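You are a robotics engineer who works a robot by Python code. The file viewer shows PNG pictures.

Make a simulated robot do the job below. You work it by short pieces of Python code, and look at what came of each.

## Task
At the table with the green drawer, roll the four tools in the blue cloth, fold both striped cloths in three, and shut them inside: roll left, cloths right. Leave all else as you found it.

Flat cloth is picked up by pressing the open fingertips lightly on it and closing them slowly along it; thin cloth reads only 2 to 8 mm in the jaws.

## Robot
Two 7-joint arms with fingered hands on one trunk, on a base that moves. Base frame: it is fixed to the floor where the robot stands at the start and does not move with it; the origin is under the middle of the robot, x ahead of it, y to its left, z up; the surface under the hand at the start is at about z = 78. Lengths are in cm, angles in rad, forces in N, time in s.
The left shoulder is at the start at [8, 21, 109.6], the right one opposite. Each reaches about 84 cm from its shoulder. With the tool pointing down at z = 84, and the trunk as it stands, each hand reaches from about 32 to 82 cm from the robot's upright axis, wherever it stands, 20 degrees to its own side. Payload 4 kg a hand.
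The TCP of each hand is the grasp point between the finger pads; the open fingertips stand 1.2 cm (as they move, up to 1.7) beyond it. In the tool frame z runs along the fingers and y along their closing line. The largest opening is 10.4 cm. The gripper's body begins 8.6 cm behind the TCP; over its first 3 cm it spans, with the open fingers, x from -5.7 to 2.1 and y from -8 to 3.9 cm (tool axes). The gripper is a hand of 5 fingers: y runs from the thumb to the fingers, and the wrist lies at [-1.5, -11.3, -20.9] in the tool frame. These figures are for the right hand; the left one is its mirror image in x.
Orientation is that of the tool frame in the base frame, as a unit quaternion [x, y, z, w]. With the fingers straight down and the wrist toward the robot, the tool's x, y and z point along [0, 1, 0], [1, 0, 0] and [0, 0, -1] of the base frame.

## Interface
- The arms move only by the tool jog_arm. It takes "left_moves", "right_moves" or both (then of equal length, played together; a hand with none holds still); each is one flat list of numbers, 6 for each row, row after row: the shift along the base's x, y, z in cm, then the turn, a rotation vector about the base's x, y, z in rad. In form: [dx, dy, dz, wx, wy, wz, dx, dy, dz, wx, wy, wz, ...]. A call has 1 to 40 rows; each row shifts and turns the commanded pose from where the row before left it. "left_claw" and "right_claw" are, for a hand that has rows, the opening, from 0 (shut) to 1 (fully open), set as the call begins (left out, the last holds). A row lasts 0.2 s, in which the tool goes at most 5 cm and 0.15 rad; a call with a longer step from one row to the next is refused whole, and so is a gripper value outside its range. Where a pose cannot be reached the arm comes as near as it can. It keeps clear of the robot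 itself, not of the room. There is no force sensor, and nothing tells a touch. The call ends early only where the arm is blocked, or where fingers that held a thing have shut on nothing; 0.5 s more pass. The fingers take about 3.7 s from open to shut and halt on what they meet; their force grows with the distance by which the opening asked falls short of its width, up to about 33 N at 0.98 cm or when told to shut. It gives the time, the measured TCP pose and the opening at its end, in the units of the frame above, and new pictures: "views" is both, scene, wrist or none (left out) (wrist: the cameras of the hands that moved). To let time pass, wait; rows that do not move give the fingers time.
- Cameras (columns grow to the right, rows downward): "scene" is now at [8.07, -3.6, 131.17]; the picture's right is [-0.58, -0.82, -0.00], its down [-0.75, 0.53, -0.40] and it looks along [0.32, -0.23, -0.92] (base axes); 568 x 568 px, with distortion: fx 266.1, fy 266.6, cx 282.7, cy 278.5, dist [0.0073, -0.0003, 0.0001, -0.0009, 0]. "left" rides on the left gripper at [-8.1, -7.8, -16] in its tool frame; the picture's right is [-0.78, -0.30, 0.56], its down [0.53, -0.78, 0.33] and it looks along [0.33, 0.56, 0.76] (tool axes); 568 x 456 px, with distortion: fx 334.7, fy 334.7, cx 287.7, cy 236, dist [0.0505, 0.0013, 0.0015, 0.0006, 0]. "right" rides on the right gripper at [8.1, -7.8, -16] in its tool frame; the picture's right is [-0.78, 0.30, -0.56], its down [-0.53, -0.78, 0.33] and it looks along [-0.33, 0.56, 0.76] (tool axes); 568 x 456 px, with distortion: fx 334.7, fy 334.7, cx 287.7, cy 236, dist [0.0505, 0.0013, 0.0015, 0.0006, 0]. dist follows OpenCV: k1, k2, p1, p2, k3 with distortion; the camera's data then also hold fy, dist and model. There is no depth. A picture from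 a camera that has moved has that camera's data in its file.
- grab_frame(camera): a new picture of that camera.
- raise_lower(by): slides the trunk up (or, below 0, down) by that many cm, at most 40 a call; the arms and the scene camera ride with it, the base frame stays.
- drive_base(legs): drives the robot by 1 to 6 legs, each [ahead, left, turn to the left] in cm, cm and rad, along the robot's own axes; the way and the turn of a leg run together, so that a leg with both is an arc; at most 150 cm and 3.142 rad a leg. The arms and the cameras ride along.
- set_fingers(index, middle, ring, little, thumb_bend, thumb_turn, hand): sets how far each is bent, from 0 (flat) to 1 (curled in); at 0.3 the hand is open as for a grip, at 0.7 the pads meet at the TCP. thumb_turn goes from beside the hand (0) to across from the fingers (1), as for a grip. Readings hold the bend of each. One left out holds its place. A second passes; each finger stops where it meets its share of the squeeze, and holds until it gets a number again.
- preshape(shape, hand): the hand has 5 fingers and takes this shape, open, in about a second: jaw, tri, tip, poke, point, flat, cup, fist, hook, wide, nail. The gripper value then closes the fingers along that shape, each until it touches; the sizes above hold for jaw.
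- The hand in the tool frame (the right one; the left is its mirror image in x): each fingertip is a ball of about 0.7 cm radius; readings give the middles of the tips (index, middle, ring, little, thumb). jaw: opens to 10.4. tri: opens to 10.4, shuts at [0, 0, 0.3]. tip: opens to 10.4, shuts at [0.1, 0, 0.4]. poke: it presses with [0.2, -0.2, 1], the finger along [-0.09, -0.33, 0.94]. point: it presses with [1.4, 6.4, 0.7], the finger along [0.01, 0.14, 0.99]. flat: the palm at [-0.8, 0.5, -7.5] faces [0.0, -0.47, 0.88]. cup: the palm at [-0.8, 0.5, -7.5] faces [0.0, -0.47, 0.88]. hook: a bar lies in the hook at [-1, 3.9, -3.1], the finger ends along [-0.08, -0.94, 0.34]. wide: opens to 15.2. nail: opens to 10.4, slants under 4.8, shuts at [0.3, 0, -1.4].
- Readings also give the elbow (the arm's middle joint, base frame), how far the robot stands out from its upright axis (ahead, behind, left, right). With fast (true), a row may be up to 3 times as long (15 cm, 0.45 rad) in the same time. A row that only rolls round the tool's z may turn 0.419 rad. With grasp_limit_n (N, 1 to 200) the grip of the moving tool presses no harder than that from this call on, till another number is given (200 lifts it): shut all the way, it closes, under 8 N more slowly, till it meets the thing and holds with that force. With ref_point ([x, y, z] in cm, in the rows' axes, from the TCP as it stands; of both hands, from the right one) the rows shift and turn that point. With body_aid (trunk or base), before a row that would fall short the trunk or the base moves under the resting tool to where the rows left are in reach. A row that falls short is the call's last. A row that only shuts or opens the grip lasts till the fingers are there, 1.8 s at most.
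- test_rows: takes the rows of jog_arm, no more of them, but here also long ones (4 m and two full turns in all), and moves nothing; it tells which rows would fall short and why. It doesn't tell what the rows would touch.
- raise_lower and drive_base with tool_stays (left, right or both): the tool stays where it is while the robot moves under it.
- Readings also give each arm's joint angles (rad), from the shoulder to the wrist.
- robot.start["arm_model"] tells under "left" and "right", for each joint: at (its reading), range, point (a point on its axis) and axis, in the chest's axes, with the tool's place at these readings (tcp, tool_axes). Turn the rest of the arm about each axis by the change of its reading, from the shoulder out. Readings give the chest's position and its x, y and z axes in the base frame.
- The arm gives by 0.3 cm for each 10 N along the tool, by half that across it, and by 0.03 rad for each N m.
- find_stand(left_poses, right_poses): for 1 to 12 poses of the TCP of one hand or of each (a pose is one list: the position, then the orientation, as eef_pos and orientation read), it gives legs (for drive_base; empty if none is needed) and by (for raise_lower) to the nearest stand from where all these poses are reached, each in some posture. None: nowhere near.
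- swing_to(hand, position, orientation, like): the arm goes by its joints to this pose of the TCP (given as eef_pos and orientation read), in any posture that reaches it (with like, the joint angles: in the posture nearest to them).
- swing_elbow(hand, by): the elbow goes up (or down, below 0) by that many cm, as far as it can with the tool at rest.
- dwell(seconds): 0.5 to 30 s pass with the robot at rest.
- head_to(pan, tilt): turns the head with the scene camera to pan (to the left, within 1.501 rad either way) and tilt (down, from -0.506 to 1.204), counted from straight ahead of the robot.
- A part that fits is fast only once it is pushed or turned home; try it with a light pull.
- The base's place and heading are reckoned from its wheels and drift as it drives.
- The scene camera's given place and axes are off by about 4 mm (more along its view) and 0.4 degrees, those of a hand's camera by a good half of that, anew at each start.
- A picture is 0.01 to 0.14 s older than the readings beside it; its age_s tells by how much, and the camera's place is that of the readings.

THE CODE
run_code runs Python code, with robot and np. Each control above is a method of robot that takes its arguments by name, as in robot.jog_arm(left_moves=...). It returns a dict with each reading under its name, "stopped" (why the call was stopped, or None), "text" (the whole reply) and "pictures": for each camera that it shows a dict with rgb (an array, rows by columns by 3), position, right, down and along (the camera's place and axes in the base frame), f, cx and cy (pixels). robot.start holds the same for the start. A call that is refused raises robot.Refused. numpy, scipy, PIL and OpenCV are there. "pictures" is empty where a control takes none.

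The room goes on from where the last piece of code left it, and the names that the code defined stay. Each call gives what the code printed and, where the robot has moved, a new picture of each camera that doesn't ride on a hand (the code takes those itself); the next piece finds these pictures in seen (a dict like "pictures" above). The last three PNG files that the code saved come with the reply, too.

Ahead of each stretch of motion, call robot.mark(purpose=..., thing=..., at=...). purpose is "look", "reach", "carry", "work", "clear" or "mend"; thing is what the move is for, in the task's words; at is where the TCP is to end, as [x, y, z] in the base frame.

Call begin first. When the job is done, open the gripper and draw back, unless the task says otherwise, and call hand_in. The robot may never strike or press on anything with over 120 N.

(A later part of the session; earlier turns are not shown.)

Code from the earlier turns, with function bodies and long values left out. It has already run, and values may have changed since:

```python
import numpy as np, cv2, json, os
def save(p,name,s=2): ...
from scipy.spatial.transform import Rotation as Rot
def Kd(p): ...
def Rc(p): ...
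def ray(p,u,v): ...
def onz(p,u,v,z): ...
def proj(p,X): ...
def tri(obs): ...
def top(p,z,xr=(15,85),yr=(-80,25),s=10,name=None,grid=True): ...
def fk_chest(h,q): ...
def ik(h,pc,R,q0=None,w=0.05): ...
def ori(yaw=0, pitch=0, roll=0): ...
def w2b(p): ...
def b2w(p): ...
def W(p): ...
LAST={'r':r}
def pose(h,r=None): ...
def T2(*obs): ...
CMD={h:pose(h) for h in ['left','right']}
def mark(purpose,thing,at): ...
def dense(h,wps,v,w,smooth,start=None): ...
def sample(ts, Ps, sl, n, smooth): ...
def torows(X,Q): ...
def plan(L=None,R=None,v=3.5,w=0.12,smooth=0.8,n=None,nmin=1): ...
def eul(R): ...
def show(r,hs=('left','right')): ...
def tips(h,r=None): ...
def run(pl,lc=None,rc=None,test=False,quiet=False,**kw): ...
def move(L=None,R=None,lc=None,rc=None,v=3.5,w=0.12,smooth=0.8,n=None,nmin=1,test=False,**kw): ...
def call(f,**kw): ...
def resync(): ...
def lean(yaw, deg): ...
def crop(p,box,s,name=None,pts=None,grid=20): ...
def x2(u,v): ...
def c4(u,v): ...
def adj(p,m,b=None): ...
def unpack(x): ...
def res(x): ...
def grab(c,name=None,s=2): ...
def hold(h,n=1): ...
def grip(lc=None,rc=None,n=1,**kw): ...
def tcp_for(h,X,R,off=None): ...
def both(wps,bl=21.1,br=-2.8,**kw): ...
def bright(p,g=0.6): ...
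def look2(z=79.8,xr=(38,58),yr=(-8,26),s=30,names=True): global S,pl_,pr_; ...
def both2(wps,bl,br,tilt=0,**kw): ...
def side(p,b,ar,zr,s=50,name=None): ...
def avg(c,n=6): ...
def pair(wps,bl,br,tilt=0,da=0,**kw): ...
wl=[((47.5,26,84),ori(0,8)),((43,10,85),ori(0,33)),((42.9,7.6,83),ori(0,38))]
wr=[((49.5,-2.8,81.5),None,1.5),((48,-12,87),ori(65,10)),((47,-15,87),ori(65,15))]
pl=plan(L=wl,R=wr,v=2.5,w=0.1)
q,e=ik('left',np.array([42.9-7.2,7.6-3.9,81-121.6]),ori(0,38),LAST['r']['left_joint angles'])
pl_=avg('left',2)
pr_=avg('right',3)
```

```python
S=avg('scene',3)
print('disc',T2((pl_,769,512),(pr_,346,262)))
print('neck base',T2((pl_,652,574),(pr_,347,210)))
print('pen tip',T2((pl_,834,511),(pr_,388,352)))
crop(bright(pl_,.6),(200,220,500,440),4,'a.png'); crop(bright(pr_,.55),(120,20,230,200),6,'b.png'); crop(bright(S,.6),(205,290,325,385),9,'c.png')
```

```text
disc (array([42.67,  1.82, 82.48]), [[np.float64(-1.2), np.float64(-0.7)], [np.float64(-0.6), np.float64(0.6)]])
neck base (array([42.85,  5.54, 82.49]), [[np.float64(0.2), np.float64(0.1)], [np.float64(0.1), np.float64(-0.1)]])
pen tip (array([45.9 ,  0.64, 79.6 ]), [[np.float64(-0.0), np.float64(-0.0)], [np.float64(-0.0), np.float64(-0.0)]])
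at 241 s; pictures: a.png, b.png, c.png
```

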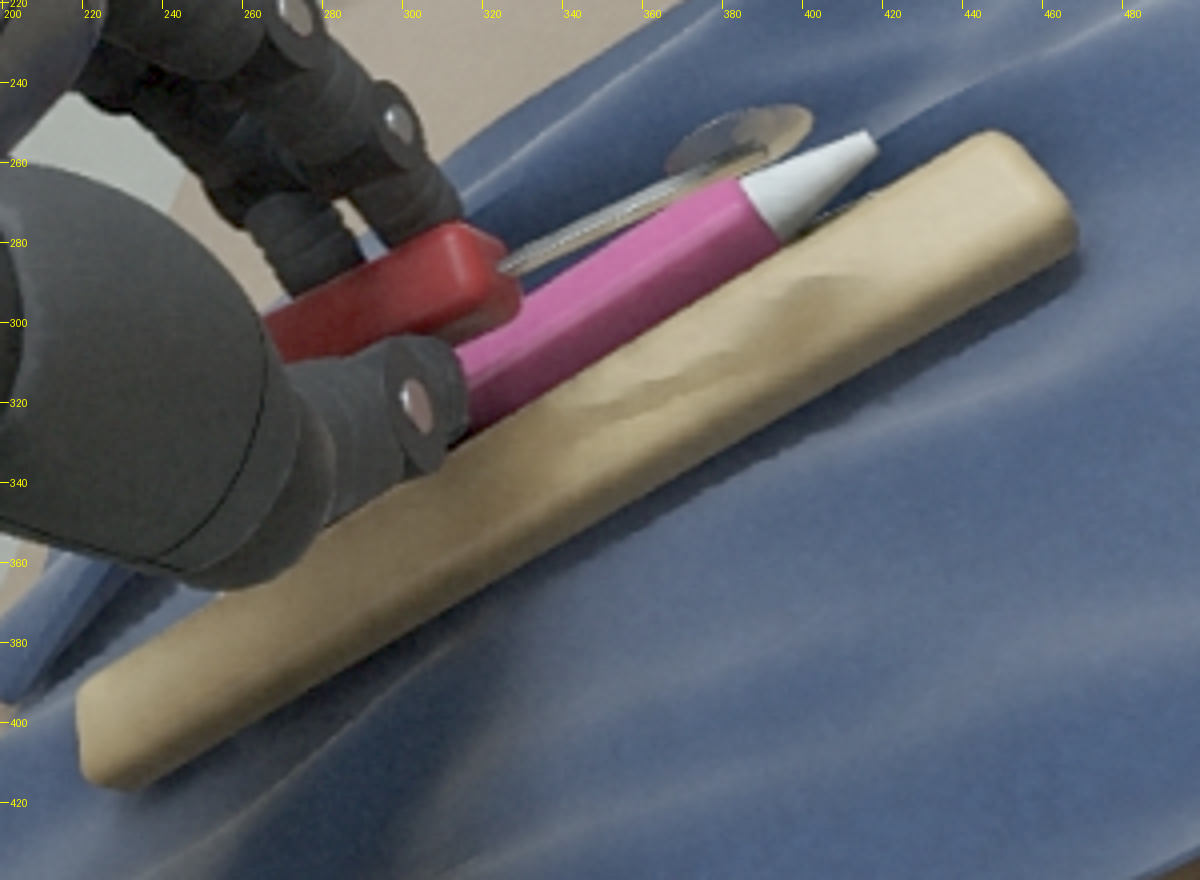

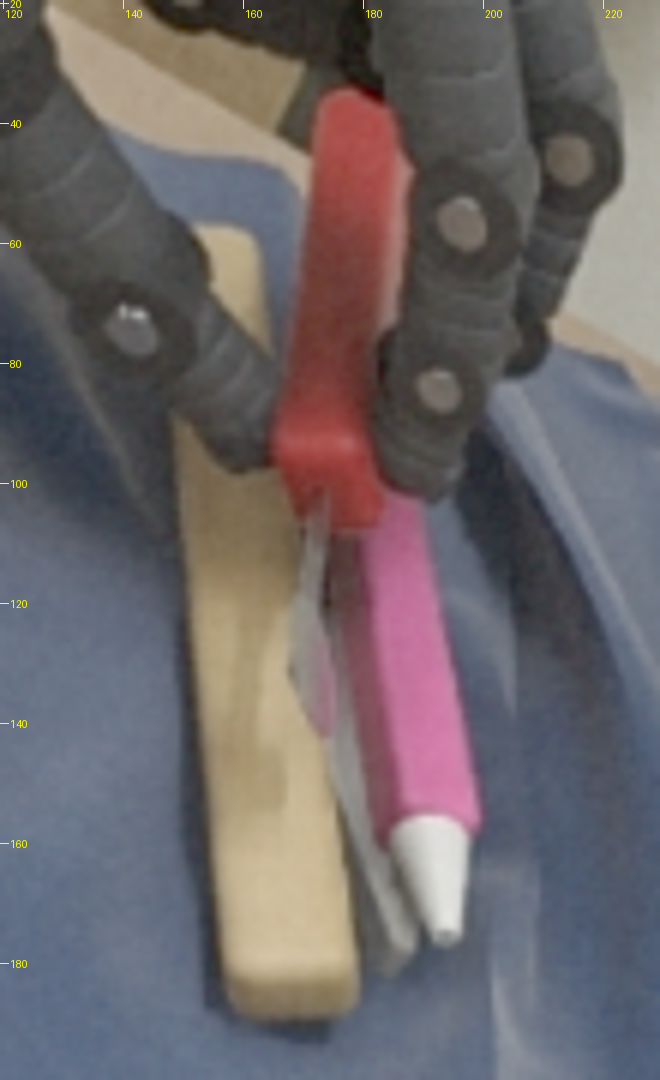

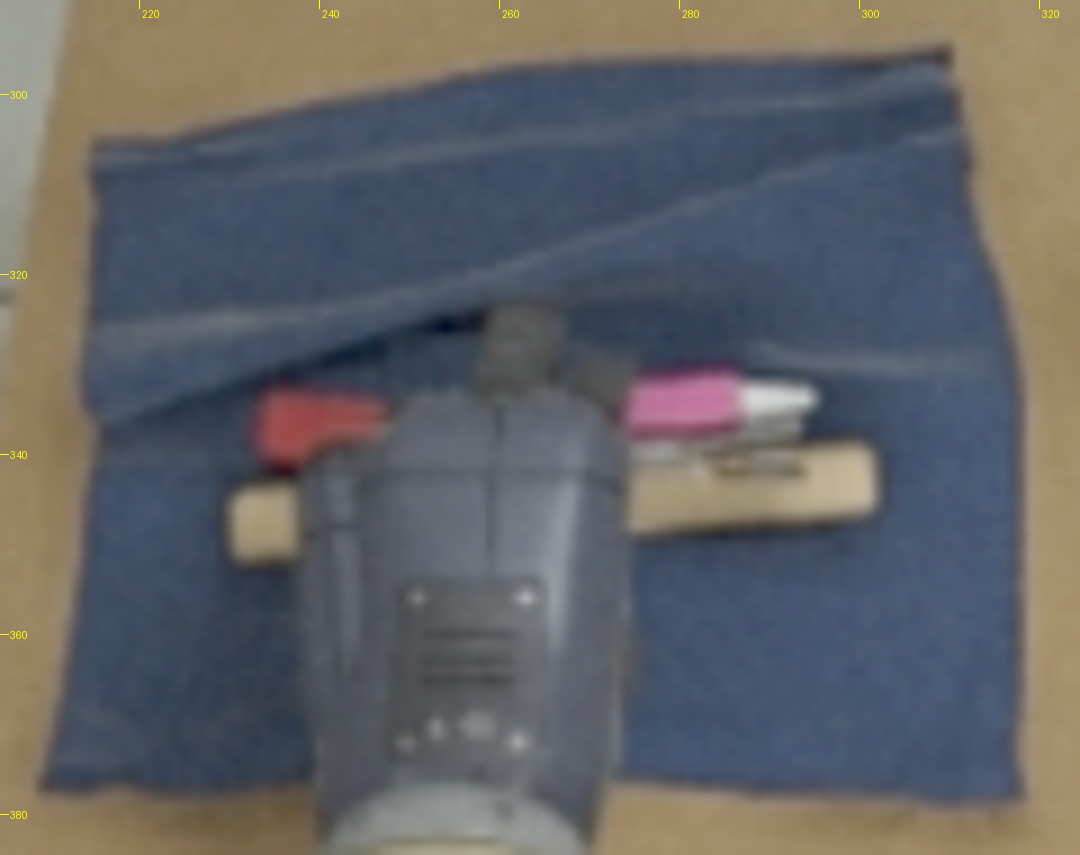

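```python
def T1(*obs):
    X,e=tri(list(obs)); return X.round(2),np.round(np.array(e),1).tolist()
print('top front R',T1((pl_,448.5,252.5),(pr_,177.7,180.5)))
print('top rear R',T1((pl_,466,271),(pr_,157.7,181)))
print('top front L',T1((pl_,219.5,393),(pr_,161,58)))
print('butt',T1((pr_,178,36),(S,233.3,337)))
print('handle end', T1((pl_,313,275),(pr_,179.5,92.5)),T1((pl_,321,296),(pr_,165.5,93)),T1((pl_,329,296),(pr_,169.5,107)))
```

```text
top front R (array([44.18, -0.93, 79.82]), [[-0.8, -0.4], [-0.4, 0.3]])
top rear R (array([42.71, -1.1 , 79.25]), [[-0.1, -0.0], [-0.0, 0.0]])
top front L (array([42.77, 16.62, 79.9 ]), [[-1.7, -1.0], [-0.6, 1.1]])
butt (array([43.2 , 15.48, 83.75]), [[1.1, 0.2], [-0.0, 0.5]])
handle end (array([42.87,  5.73, 83.64]), [[-1.7, -1.0], [-0.7, 1.0]]) (array([41.9 ,  5.82, 82.83]), [[-2.9, -1.8], [-1.2, 1.7]]) (array([42.71,  5.71, 81.97]), [[-0.1, -0.1], [-0.1, 0.1]])
at 241 s; pictures: none, as the robot has not moved
```

```python
Rl=ori(7,38,-3)
r=move(L=[((43.1,7.6,82),Rl,0.8),((43.1,7.6,81.1),Rl,0.5)],smooth=0.4); print(tips('left')[[0,1,4]])
r=grip(lc=1.9,grasp_limit_n=6)
pl_=avg('left',2); pr_=avg('right',2); save(bright(pl_,.7),'left.png'); crop(bright(pr_,.55),(100,20,250,220),5,'b.png')
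```

```text
left at [42.95  7.44 81.43] cmd-err [-0.15 -0.16  0.33] ypr [ 6.8 38.2 -3.2] rot-err 0.005 gap 0.9 tri elbow [ 2. 30. 95.] q [-0.26 -0.44 -0.62  1.72 -1.65 -0.96  1.7 ]
t 242.3 stopped None chest [  7.1   3.8 121.6]
[[44.07  6.53 81.83]
 [43.97  8.5  81.91]
 [42.15  7.38 80.4 ]]
left at [42.9   7.46 81.25] cmd-err [-0.2  -0.14  0.15] ypr [ 6.7 37.9 -3.1] rot-err 0.005 gap 1.95 tri elbow [ 2. 30. 95.] q [-0.26 -0.44 -0.62  1.72 -1.65 -0.96  1.7 ]
t 243.9 stopped None chest [  7.1   3.8 121.6]
at 245 s; pictures: scene, left.png, b.png
```

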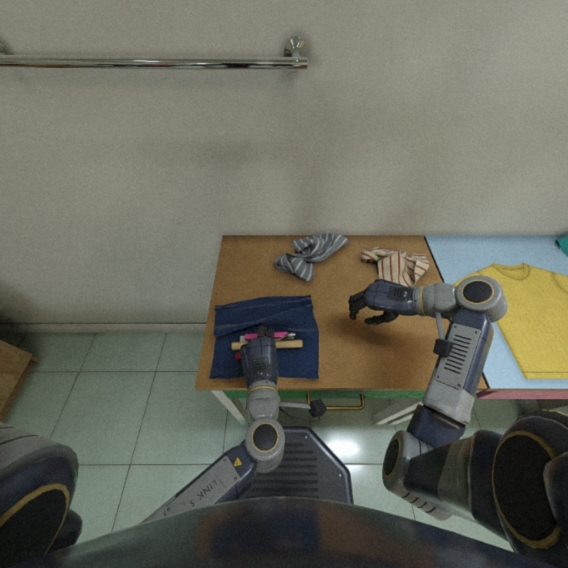

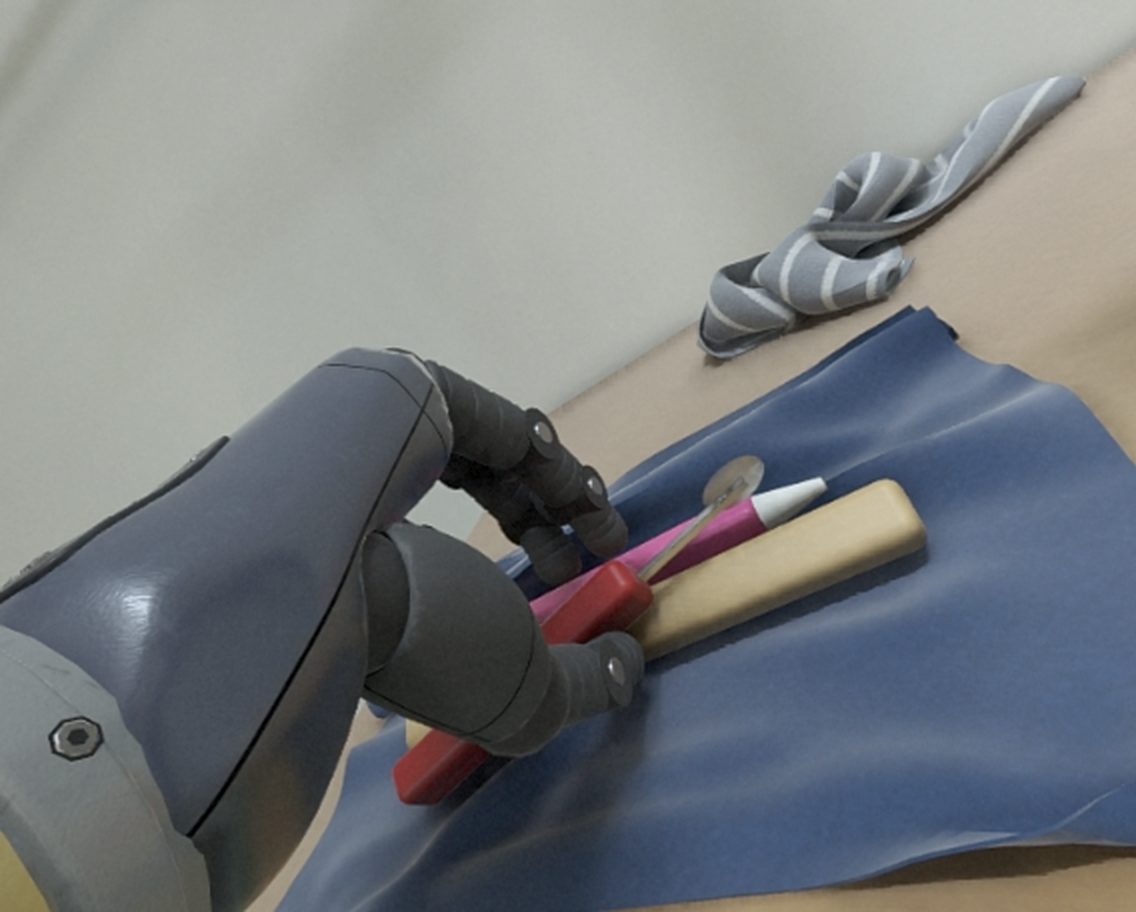

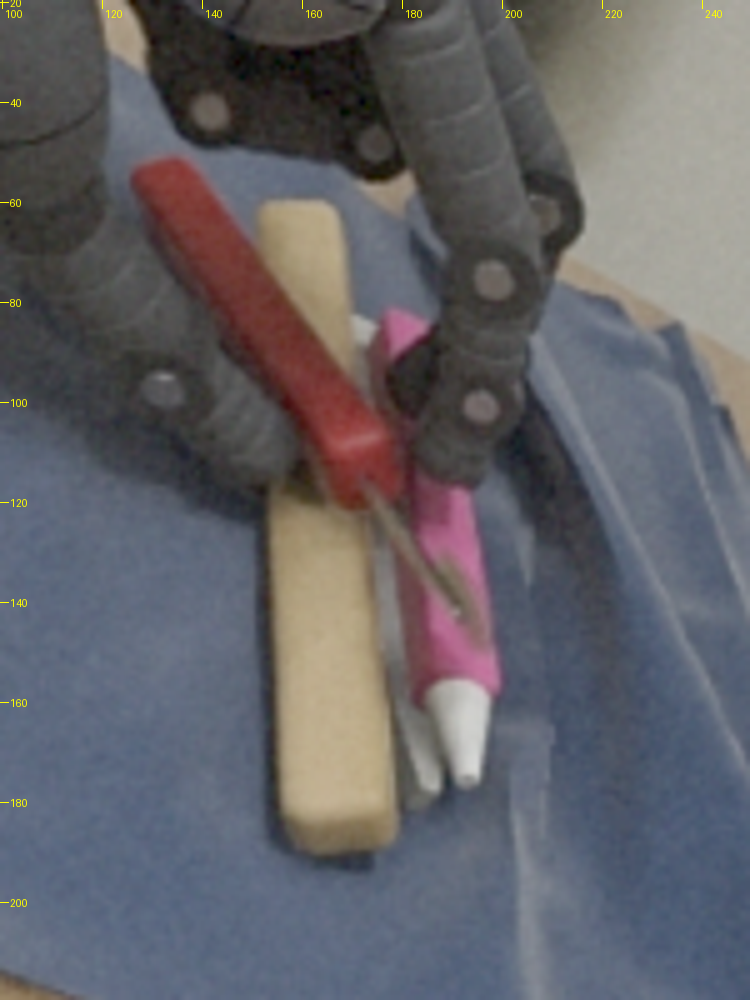

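```python
r=move(L=[((42.9,7.6,81.3),Rl)],lc=0,n=6,grasp_limit_n=7,smooth=0.4); print(tips('left')[[0,1,4]])
r=move(L=[((43.4,7.6,83.2),Rl)],v=0.6,smooth=0.4); print(tips('left')[[0,1,4]])
pl_=avg('left',2); pr_=avg('right',2); S=avg('scene',2)
crop(bright(pl_,.6),(180,200,500,440),4,'a.png'); crop(bright(pr_,.55),(100,20,250,220),5,'b.png'); crop(bright(S,.6),(205,290,325,385),9,'c.png')
```

```text
left at [42.73  7.44 81.5 ] cmd-err [-0.17 -0.16  0.2 ] ypr [ 6.7 37.9 -3.1] rot-err 0.005 gap 0.66 tri elbow [ 2. 30. 95.] q [-0.26 -0.44 -0.62  1.73 -1.65 -0.97  1.7 ]
t 246.9 stopped None chest [  7.1   3.8 121.6]
[[43.89  6.64 82.  ]
 [43.82  8.54 81.94]
 [41.94  7.37 80.4 ]]
left at [43.26  7.45 83.41] cmd-err [-0.14 -0.15  0.21] ypr [ 6.8 38.  -3. ] rot-err 0.003 gap 0.68 tri elbow [ 2. 29. 95.] q [-0.25 -0.44 -0.63  1.79 -1.61 -0.96  1.62]
t 248.2 stopped None chest [  7.1   3.8 121.6]
[[44.42  6.65 83.91]
 [44.33  8.42 83.77]
 [42.57  7.31 82.27]]
at 248 s; pictures: scene, a.png, b.png, c.png
```

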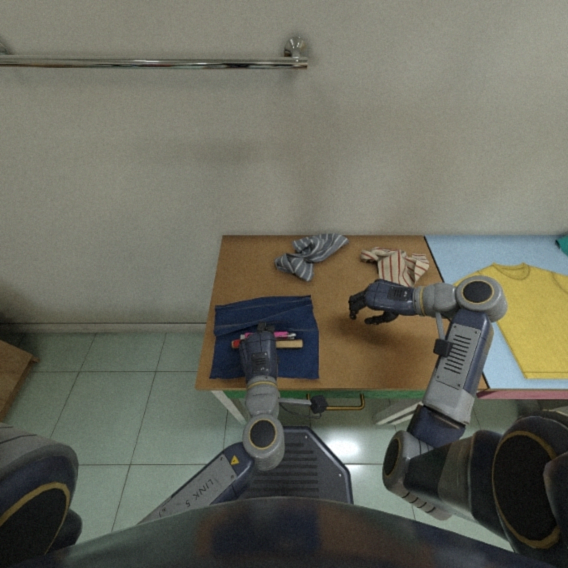

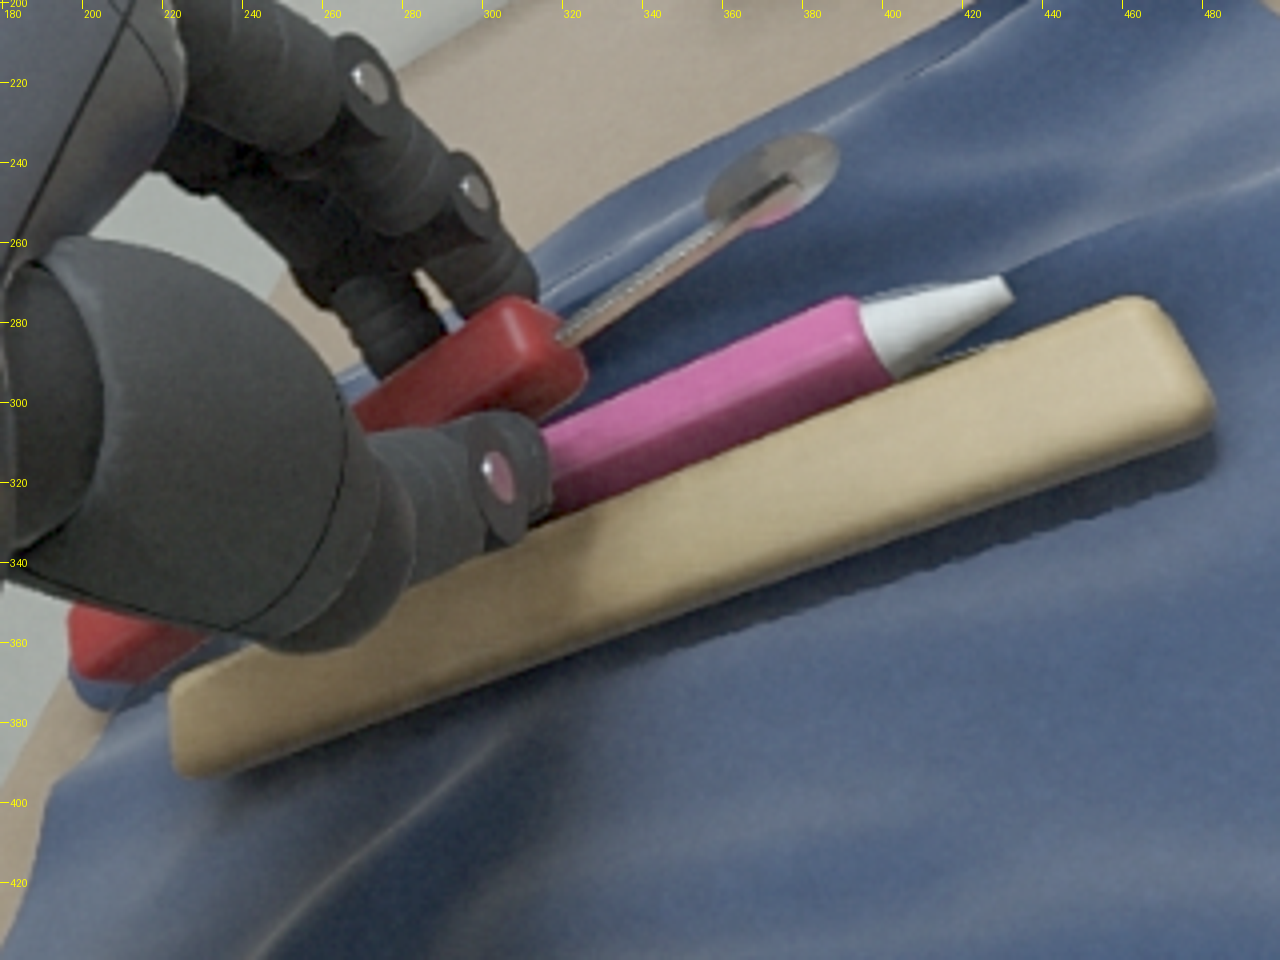

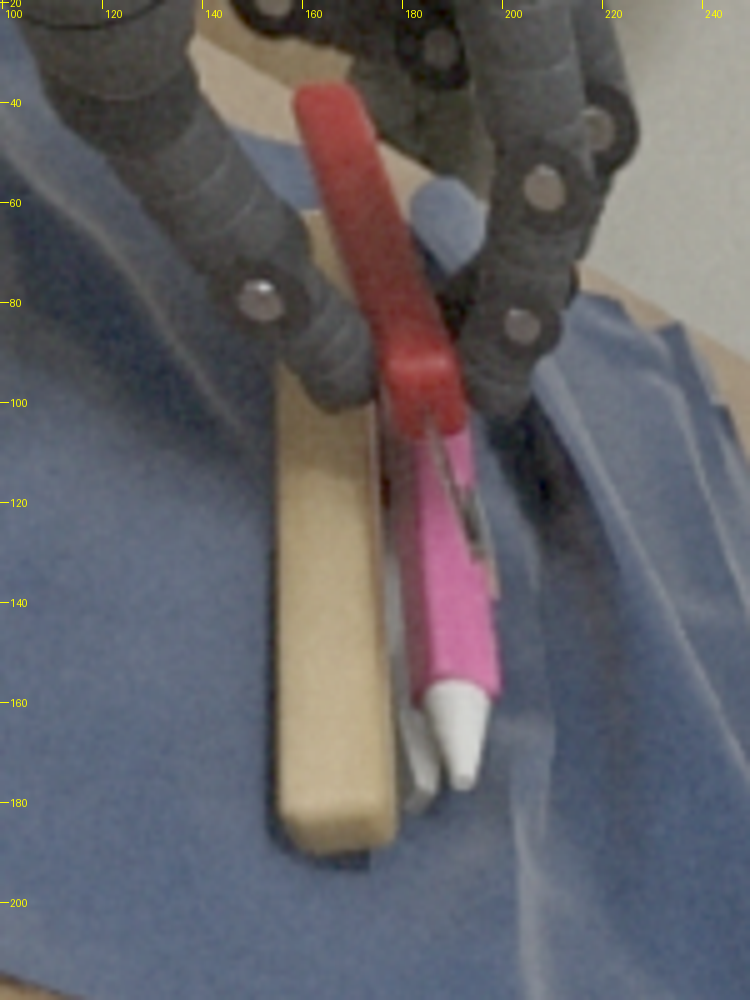

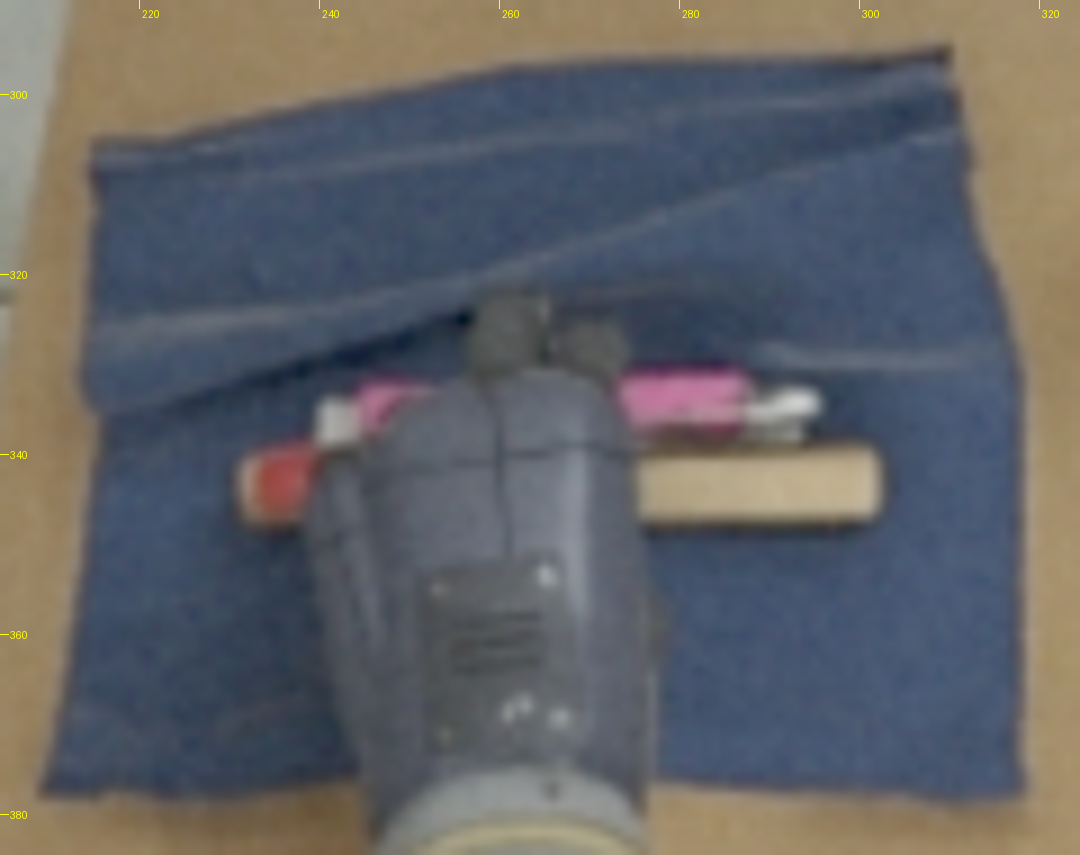

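```python
print('disc',T1((pl_,372.5,244),(pr_,194,127.5)))
print('neck base',T1((pl_,319.5,284),(pr_,185.5,102)))
print('butt top',T1((pl_,197,358),(pr_,164,38.5)),T1((S,232.8,342.5),(pr_,164,39)))
print('stick top front R',T1((pl_,465,275),(pr_,175.5,179.5)),'rear R',T1((pl_,481,299),(pr_,156,180.5)))
print('stick top front L',T1((pl_,223,370.5),(S,231.3,340.5)))
print('pen top rear R',T1((pl_,393.5,275.5),(pr_,185.5,155.5)),'pen left',onz(S,244,333.5,80.2))
```

```text
disc (array([44.11,  2.01, 83.62]), [[0.3, 0.2], [0.1, -0.2]])
neck base (array([43.74,  5.84, 83.03]), [[-0.7, -0.6], [-0.3, 0.5]])
butt top (array([42.06, 15.39, 82.76]), [[0.3, 0.2], [0.1, -0.2]]) (array([42.26, 15.66, 82.61]), [[-0.0, 0.6], [1.4, 0.3]])
stick top front R (array([43.91, -1.08, 79.96]), [[-1.4, -1.0], [-0.7, 0.6]]) rear R (array([42.52, -1.24, 79.35]), [[-0.7, -0.5], [-0.4, 0.3]])
stick top front L (array([44.04, 16.7 , 79.73]), [[0.5, -0.8], [-0.1, 0.2]])
pen top rear R (array([44.9 ,  2.14, 80.6 ]), [[3.9, 2.6], [1.9, -2.1]]) pen left [45.78062258 13.52740321 80.2       ]
at 248 s; pictures: none, as the robot has not moved
```

```python
p,R=CMD['left']; pm,_=pose('left')
piv=np.array([43.5,7.5,82.85])-(pm-p)     # wheel axis point in commanded terms
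dR=(Rot.from_euler('y',6,degrees=True)*Rot.from_euler('x',6.7,degrees=True)*Rot.from_euler('z',-7.3,degrees=True)).as_matrix()
Rn=dR@R; print(eul(Rn))
def at(X): return np.array(X)-(pm-p)+dR@(p-piv)
r=move(L=[(at((44.5,7.5,82.3)),Rn,0.7),(at((44.55,7.5,80.95)),Rn,0.45)],w=0.05,smooth=0.4); print(tips('left')[[0,1,4]])
pr_=avg('right',2); crop(bright(pr_,.55),(100,20,250,220),5,'a.png')
c=CMD['left'][0].copy()
r=move(L=[(c+Rn[:,1]*0.35,Rn)],lc=1.9,n=5,smooth=0.4); print(tips('left')[[0,1,4]])
pl_=avg('left',2); pr_=avg('right',2)
crop(bright(pl_,.6),(180,200,500,440),4,'c.png'); crop(bright(pr_,.55),(100,20,250,220),5,'b.png')
```

```text
[-0.7 32.   3.6]
left at [44.37  7.47 81.65] cmd-err [-0.14 -0.1   0.33] ypr [-0.8 32.1  3.4] rot-err 0.005 gap 0.69 tri elbow [ 2. 29. 95.] q [-0.23 -0.43 -0.55  1.82 -1.4  -0.79  1.31]
t 250.1 stopped None chest [  7.1   3.8 121.6]
[[45.45  6.48 81.93]
 [45.59  8.24 81.98]
 [43.52  7.48 80.68]]
left at [44.75  7.41 81.65] cmd-err [-0.05 -0.15  0.15] ypr [-0.8 31.9  3.4] rot-err 0.005 gap 1.65 tri elbow [ 2. 29. 95.] q [-0.22 -0.42 -0.55  1.82 -1.38 -0.79  1.29]
t 252.1 stopped None chest [  7.1   3.8 121.6]
[[46.36  6.52 82.07]
 [46.42  8.3  82.28]
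 [43.42  7.6  80.41]]
at 252 s; pictures: scene, a.png, c.png, b.png
```

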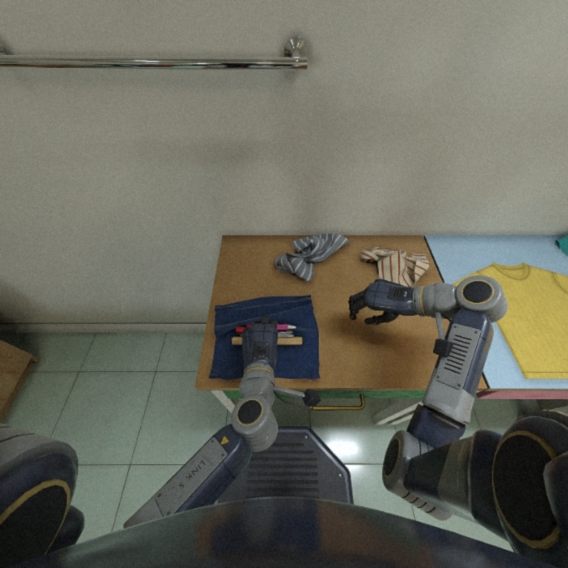

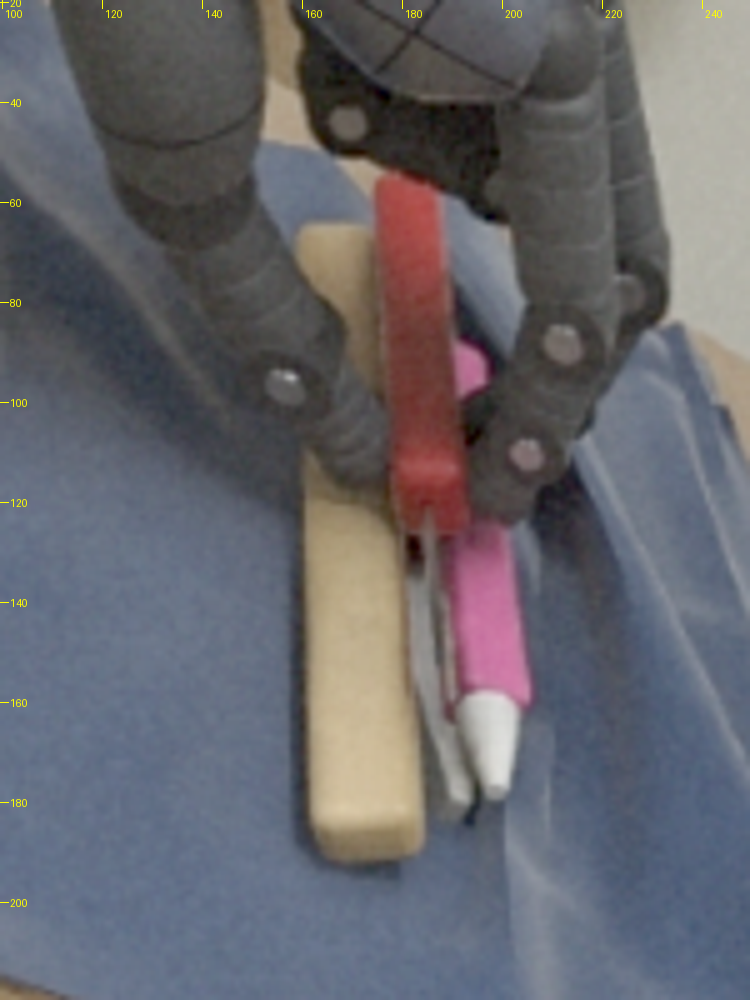

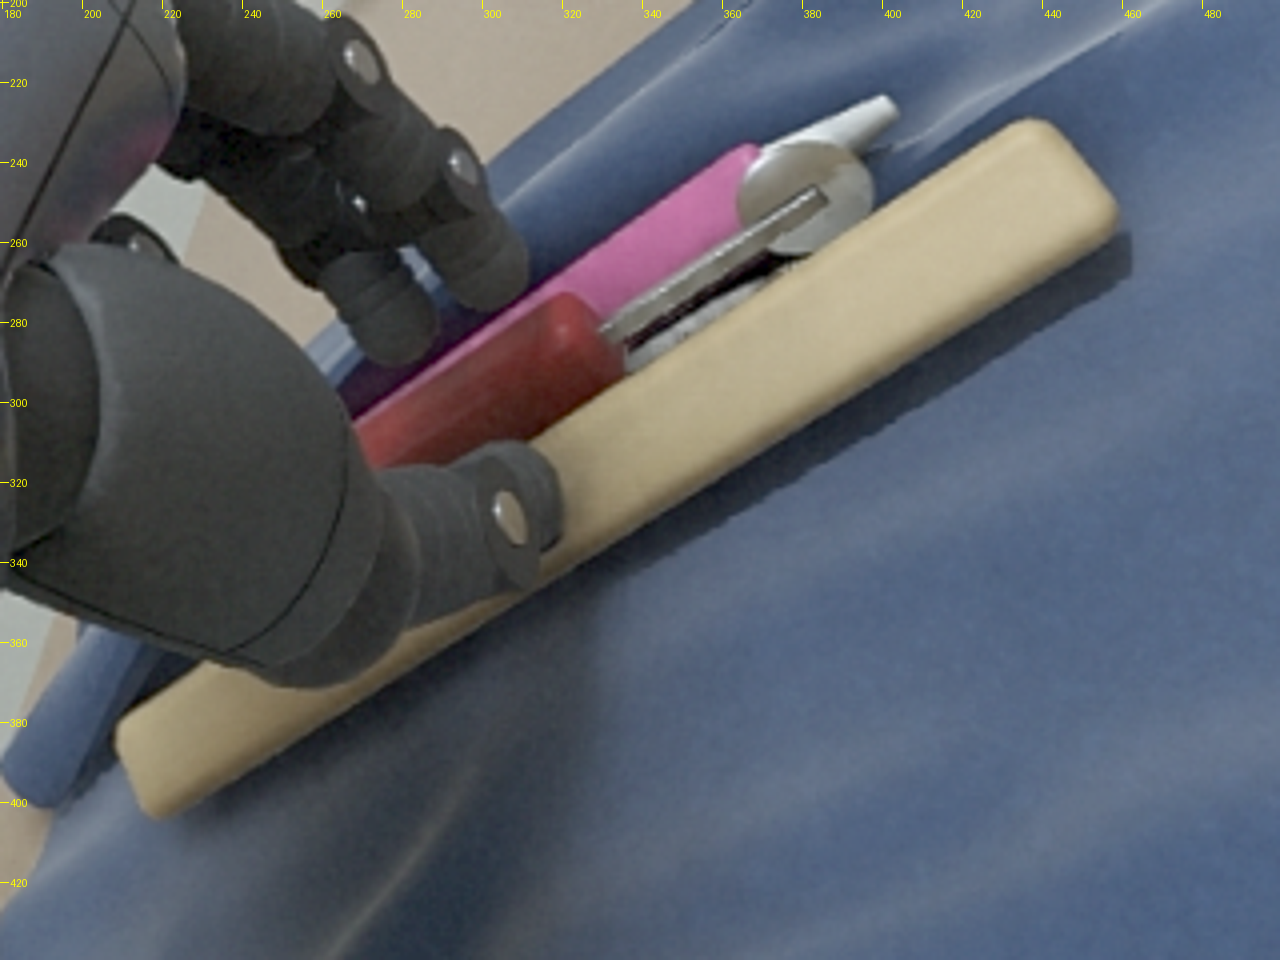

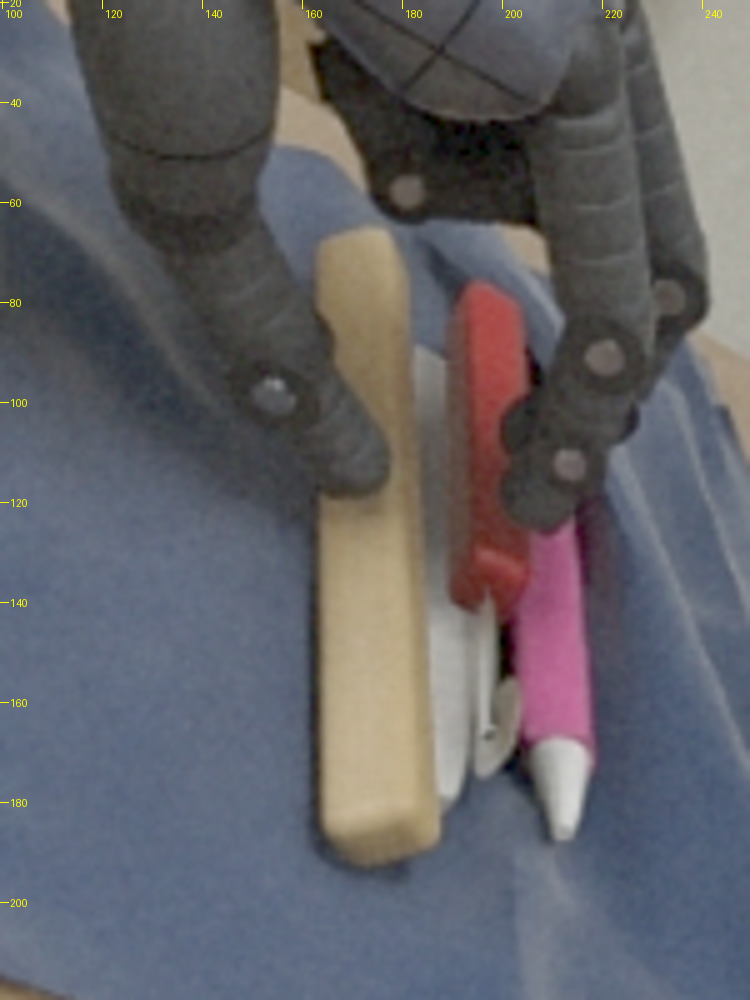

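```python
mark('mend','the four tools, to gather them into a bundle',(45.4,9,79.5))
r=move(L=[((44.9,7.8,83.3),ori(0,25,2),0.8),((45.4,9,83),ori(0,2))],lc=6.3,n=9,smooth=0.5)
pl_=avg('left',2); top(bright(pl_,.6),79.6,xr=(38,54),yr=(-4,22),s=40,name='tl.png'); print(tips('left')[[0,1,4]])
pr_=avg('right',2); crop(bright(pr_,.55),(100,20,270,220),5,'b.png')
```

```text
left at [45.25  8.86 83.19] cmd-err [-0.15 -0.14  0.19] ypr [-0.4  2.   0. ] rot-err 0.007 gap 6.17 tri elbow [10. 26. 92.] q [-0.07 -0.1  -0.56  2.   -0.44 -1.34  0.59]
t 254.4 stopped None chest [  7.2   3.8 121.6]
[[49.14  8.03 82.94]
 [49.09  9.77 82.9 ]
 [41.35  8.86 82.77]]
at 254 s; pictures: scene, tl.png, b.png
```

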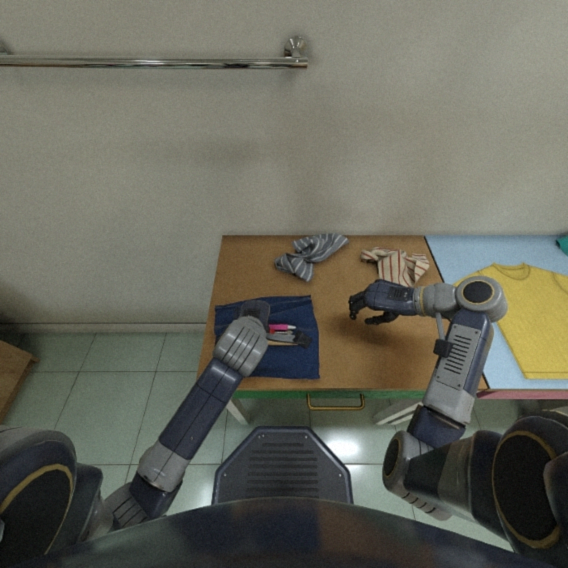

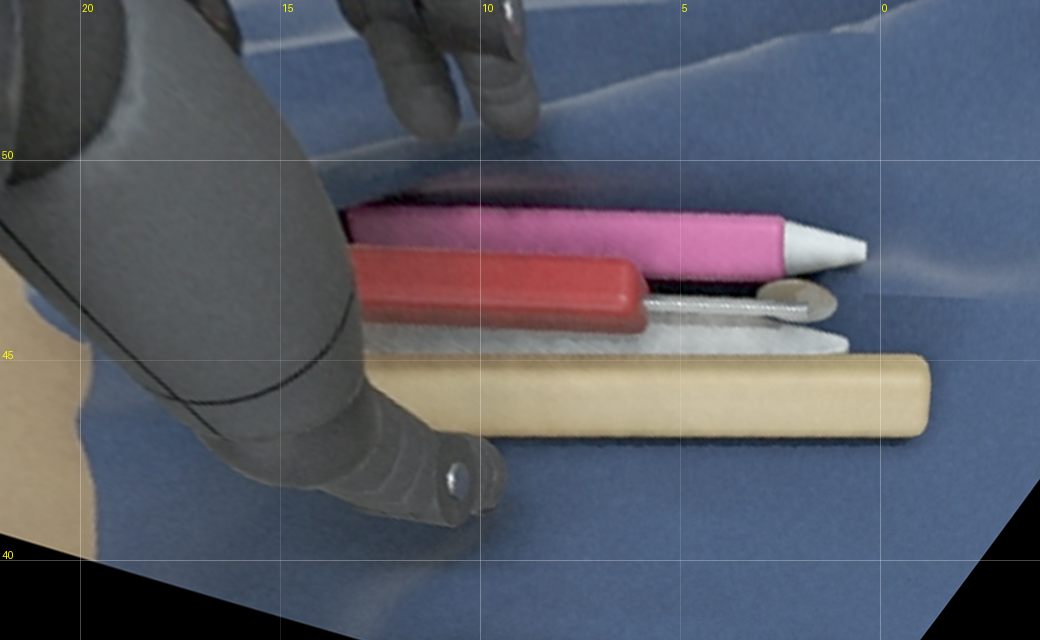

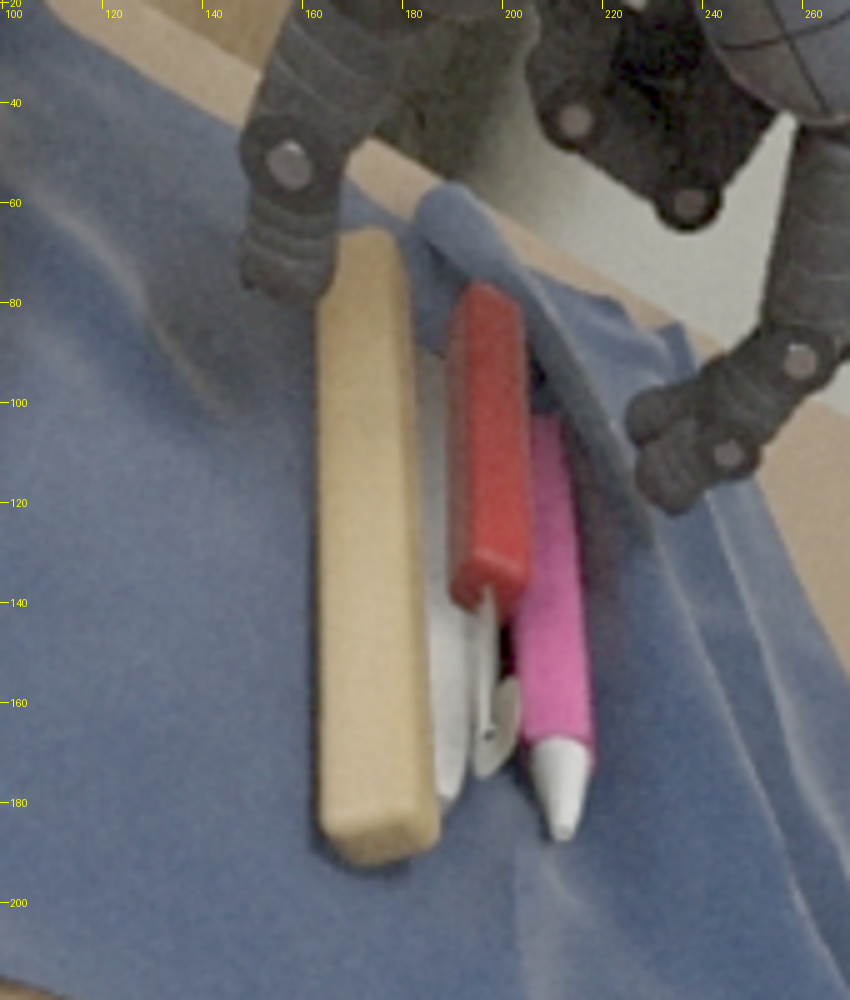

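```python
r=move(L=[((46.05,6.8,81.5),ori(-1,0),1.2),((46.05,6.8,79.25),None,0.7)],smooth=0.4); print(tips('left')[[0,1,4]])
r=move(L=[((46.55,6.8,79.25),None)],lc=4.2,n=7,grasp_limit_n=3,smooth=0.4); print(tips('left')[[0,1,4]])
pl_=avg('left',2); top(bright(pl_,.6),79.6,xr=(38,54),yr=(-4,22),s=40,name='tl.png')
pr_=avg('right',2); crop(bright(pr_,.55),(100,20,270,220),5,'b.png')
```

```text
left at [46.02  6.66 79.47] cmd-err [-0.03 -0.14  0.22] ypr [-1.1 -0.   0.2] rot-err 0.003 gap 6.17 tri elbow [12. 26. 92.] q [-0.09 -0.05 -0.58  1.84 -0.42 -1.28  0.67]
t 256.0 stopped None chest [  7.2   3.8 121.6]
[[49.89  5.79 79.09]
 [49.86  7.53 79.05]
 [42.11  6.71 79.18]]
left at [46.44  6.63 79.44] cmd-err [-0.11 -0.17  0.19] ypr [-1.1 -0.   0.2] rot-err 0.003 gap 4.24 tri elbow [12. 26. 92.] q [-0.09 -0.04 -0.58  1.83 -0.41 -1.28  0.66]
t 258.6 stopped None chest [  7.2   3.8 121.6]
[[49.31  5.68 79.01]
 [49.33  7.5  79.05]
 [43.41  6.71 79.1 ]]
at 259 s; pictures: scene, tl.png, b.png
```

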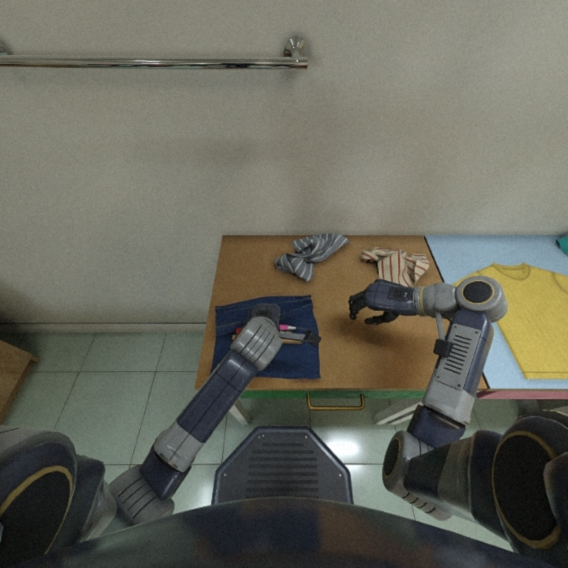

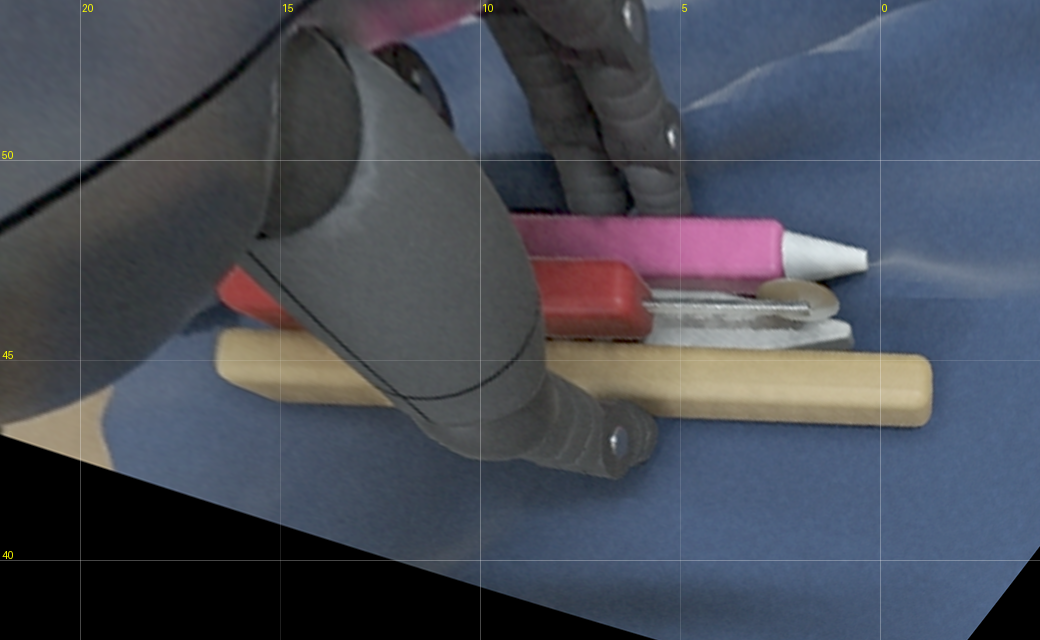

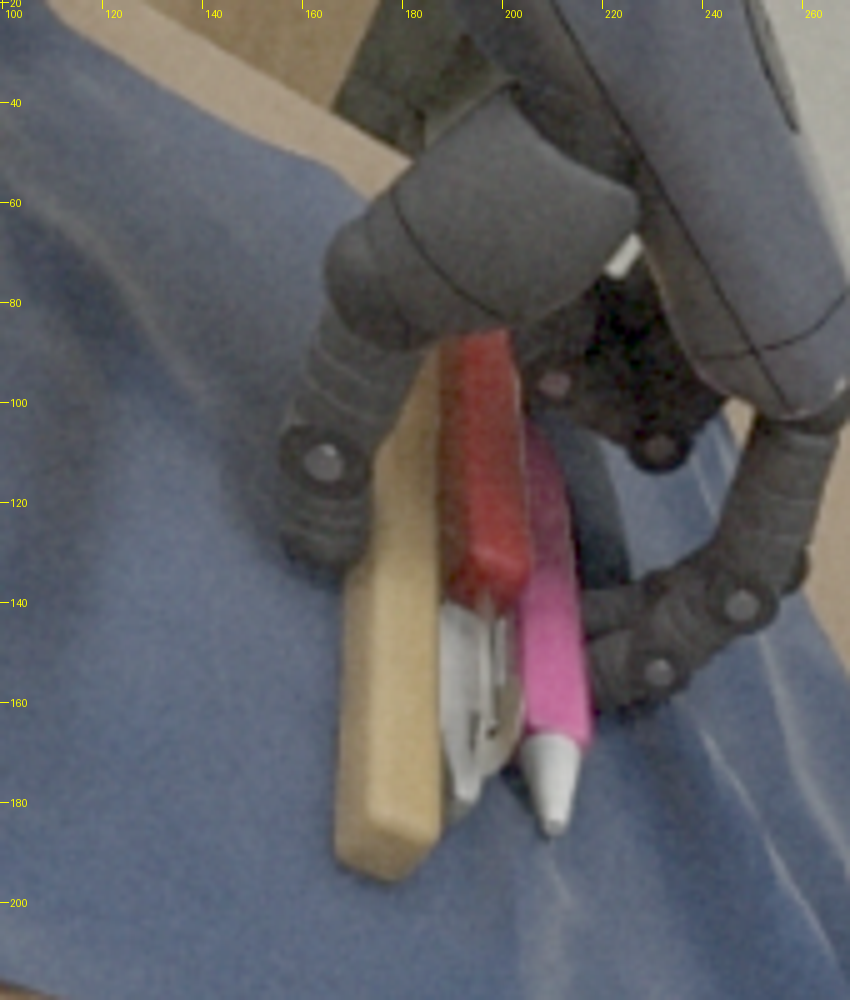

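```python
r=grip(lc=5.4,grasp_limit_n=6)
mark('reach','the near corners of the blue cloth',(37,18.5,83))
wl=[((46.3,6.8,83),None,1.2),((41,14,85),ori(0,0)),((37.3,18.8,83.5),ori(0,0,-2))]
wr=[((42,-9,86),ori(30,5)),((37.3,-3.6,83.5),ori(0,0,2))]
pl=plan(L=wl,R=wr,v=2.5); run(pl,test=True); r=run(pl,lc=1.8,rc=1.8)
look2(z=78.2,xr=(31,62),s=30)
```

```text
left at [46.43  6.64 79.42] cmd-err [-0.12 -0.16  0.17] ypr [-1.1 -0.1  0.1] rot-err 0.003 gap 5.45 tri elbow [12. 26. 92.] q [-0.09 -0.04 -0.58  1.83 -0.41 -1.28  0.66]
t 259.5 stopped None chest [  7.2   3.8 121.6]
12 rows: every row is in reach
left fingertips at the last pose, as now bent (base frame): [[44.2, 2.9, 83.3], [45.0, 4.6, 83.3], [41.6, 7.7, 89.1], [41.8, 8.9, 89.8], [38.1, 6.1, 83.4]]
right fingertips at the last pose, as now bent (base frame): [[35.7, -15.8, 83.2], [35.1, -17.4, 83.3], [32.2, -18.4, 89.0], [31.7, -19.4, 89.7], [32.1, -15.4, 83.3]]
left at [37.18 18.61 83.7 ] cmd-err [-0.12 -0.19  0.2 ] ypr [ 0.  -0.1 -2.1] rot-err 0.002 gap 1.68 tri elbow [-3. 25. 98.] q [ 0.02 -0.59 -0.22  2.31 -0.2  -1.09  0.18]
right at [37.2  -3.63 83.62] cmd-err [-0.1  -0.03  0.12] ypr [0.2 0.2 2.1] rot-err 0.005 gap 1.85 tri elbow [ -2. -14.  97.] q [ 0.25 -0.56 -0.71  2.22 -0.54 -1.13  0.34]
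t 263.0 stopped None chest [  7.    3.9 121.6]
at 263 s; pictures: scene, left.png, right.png, tl.png
```

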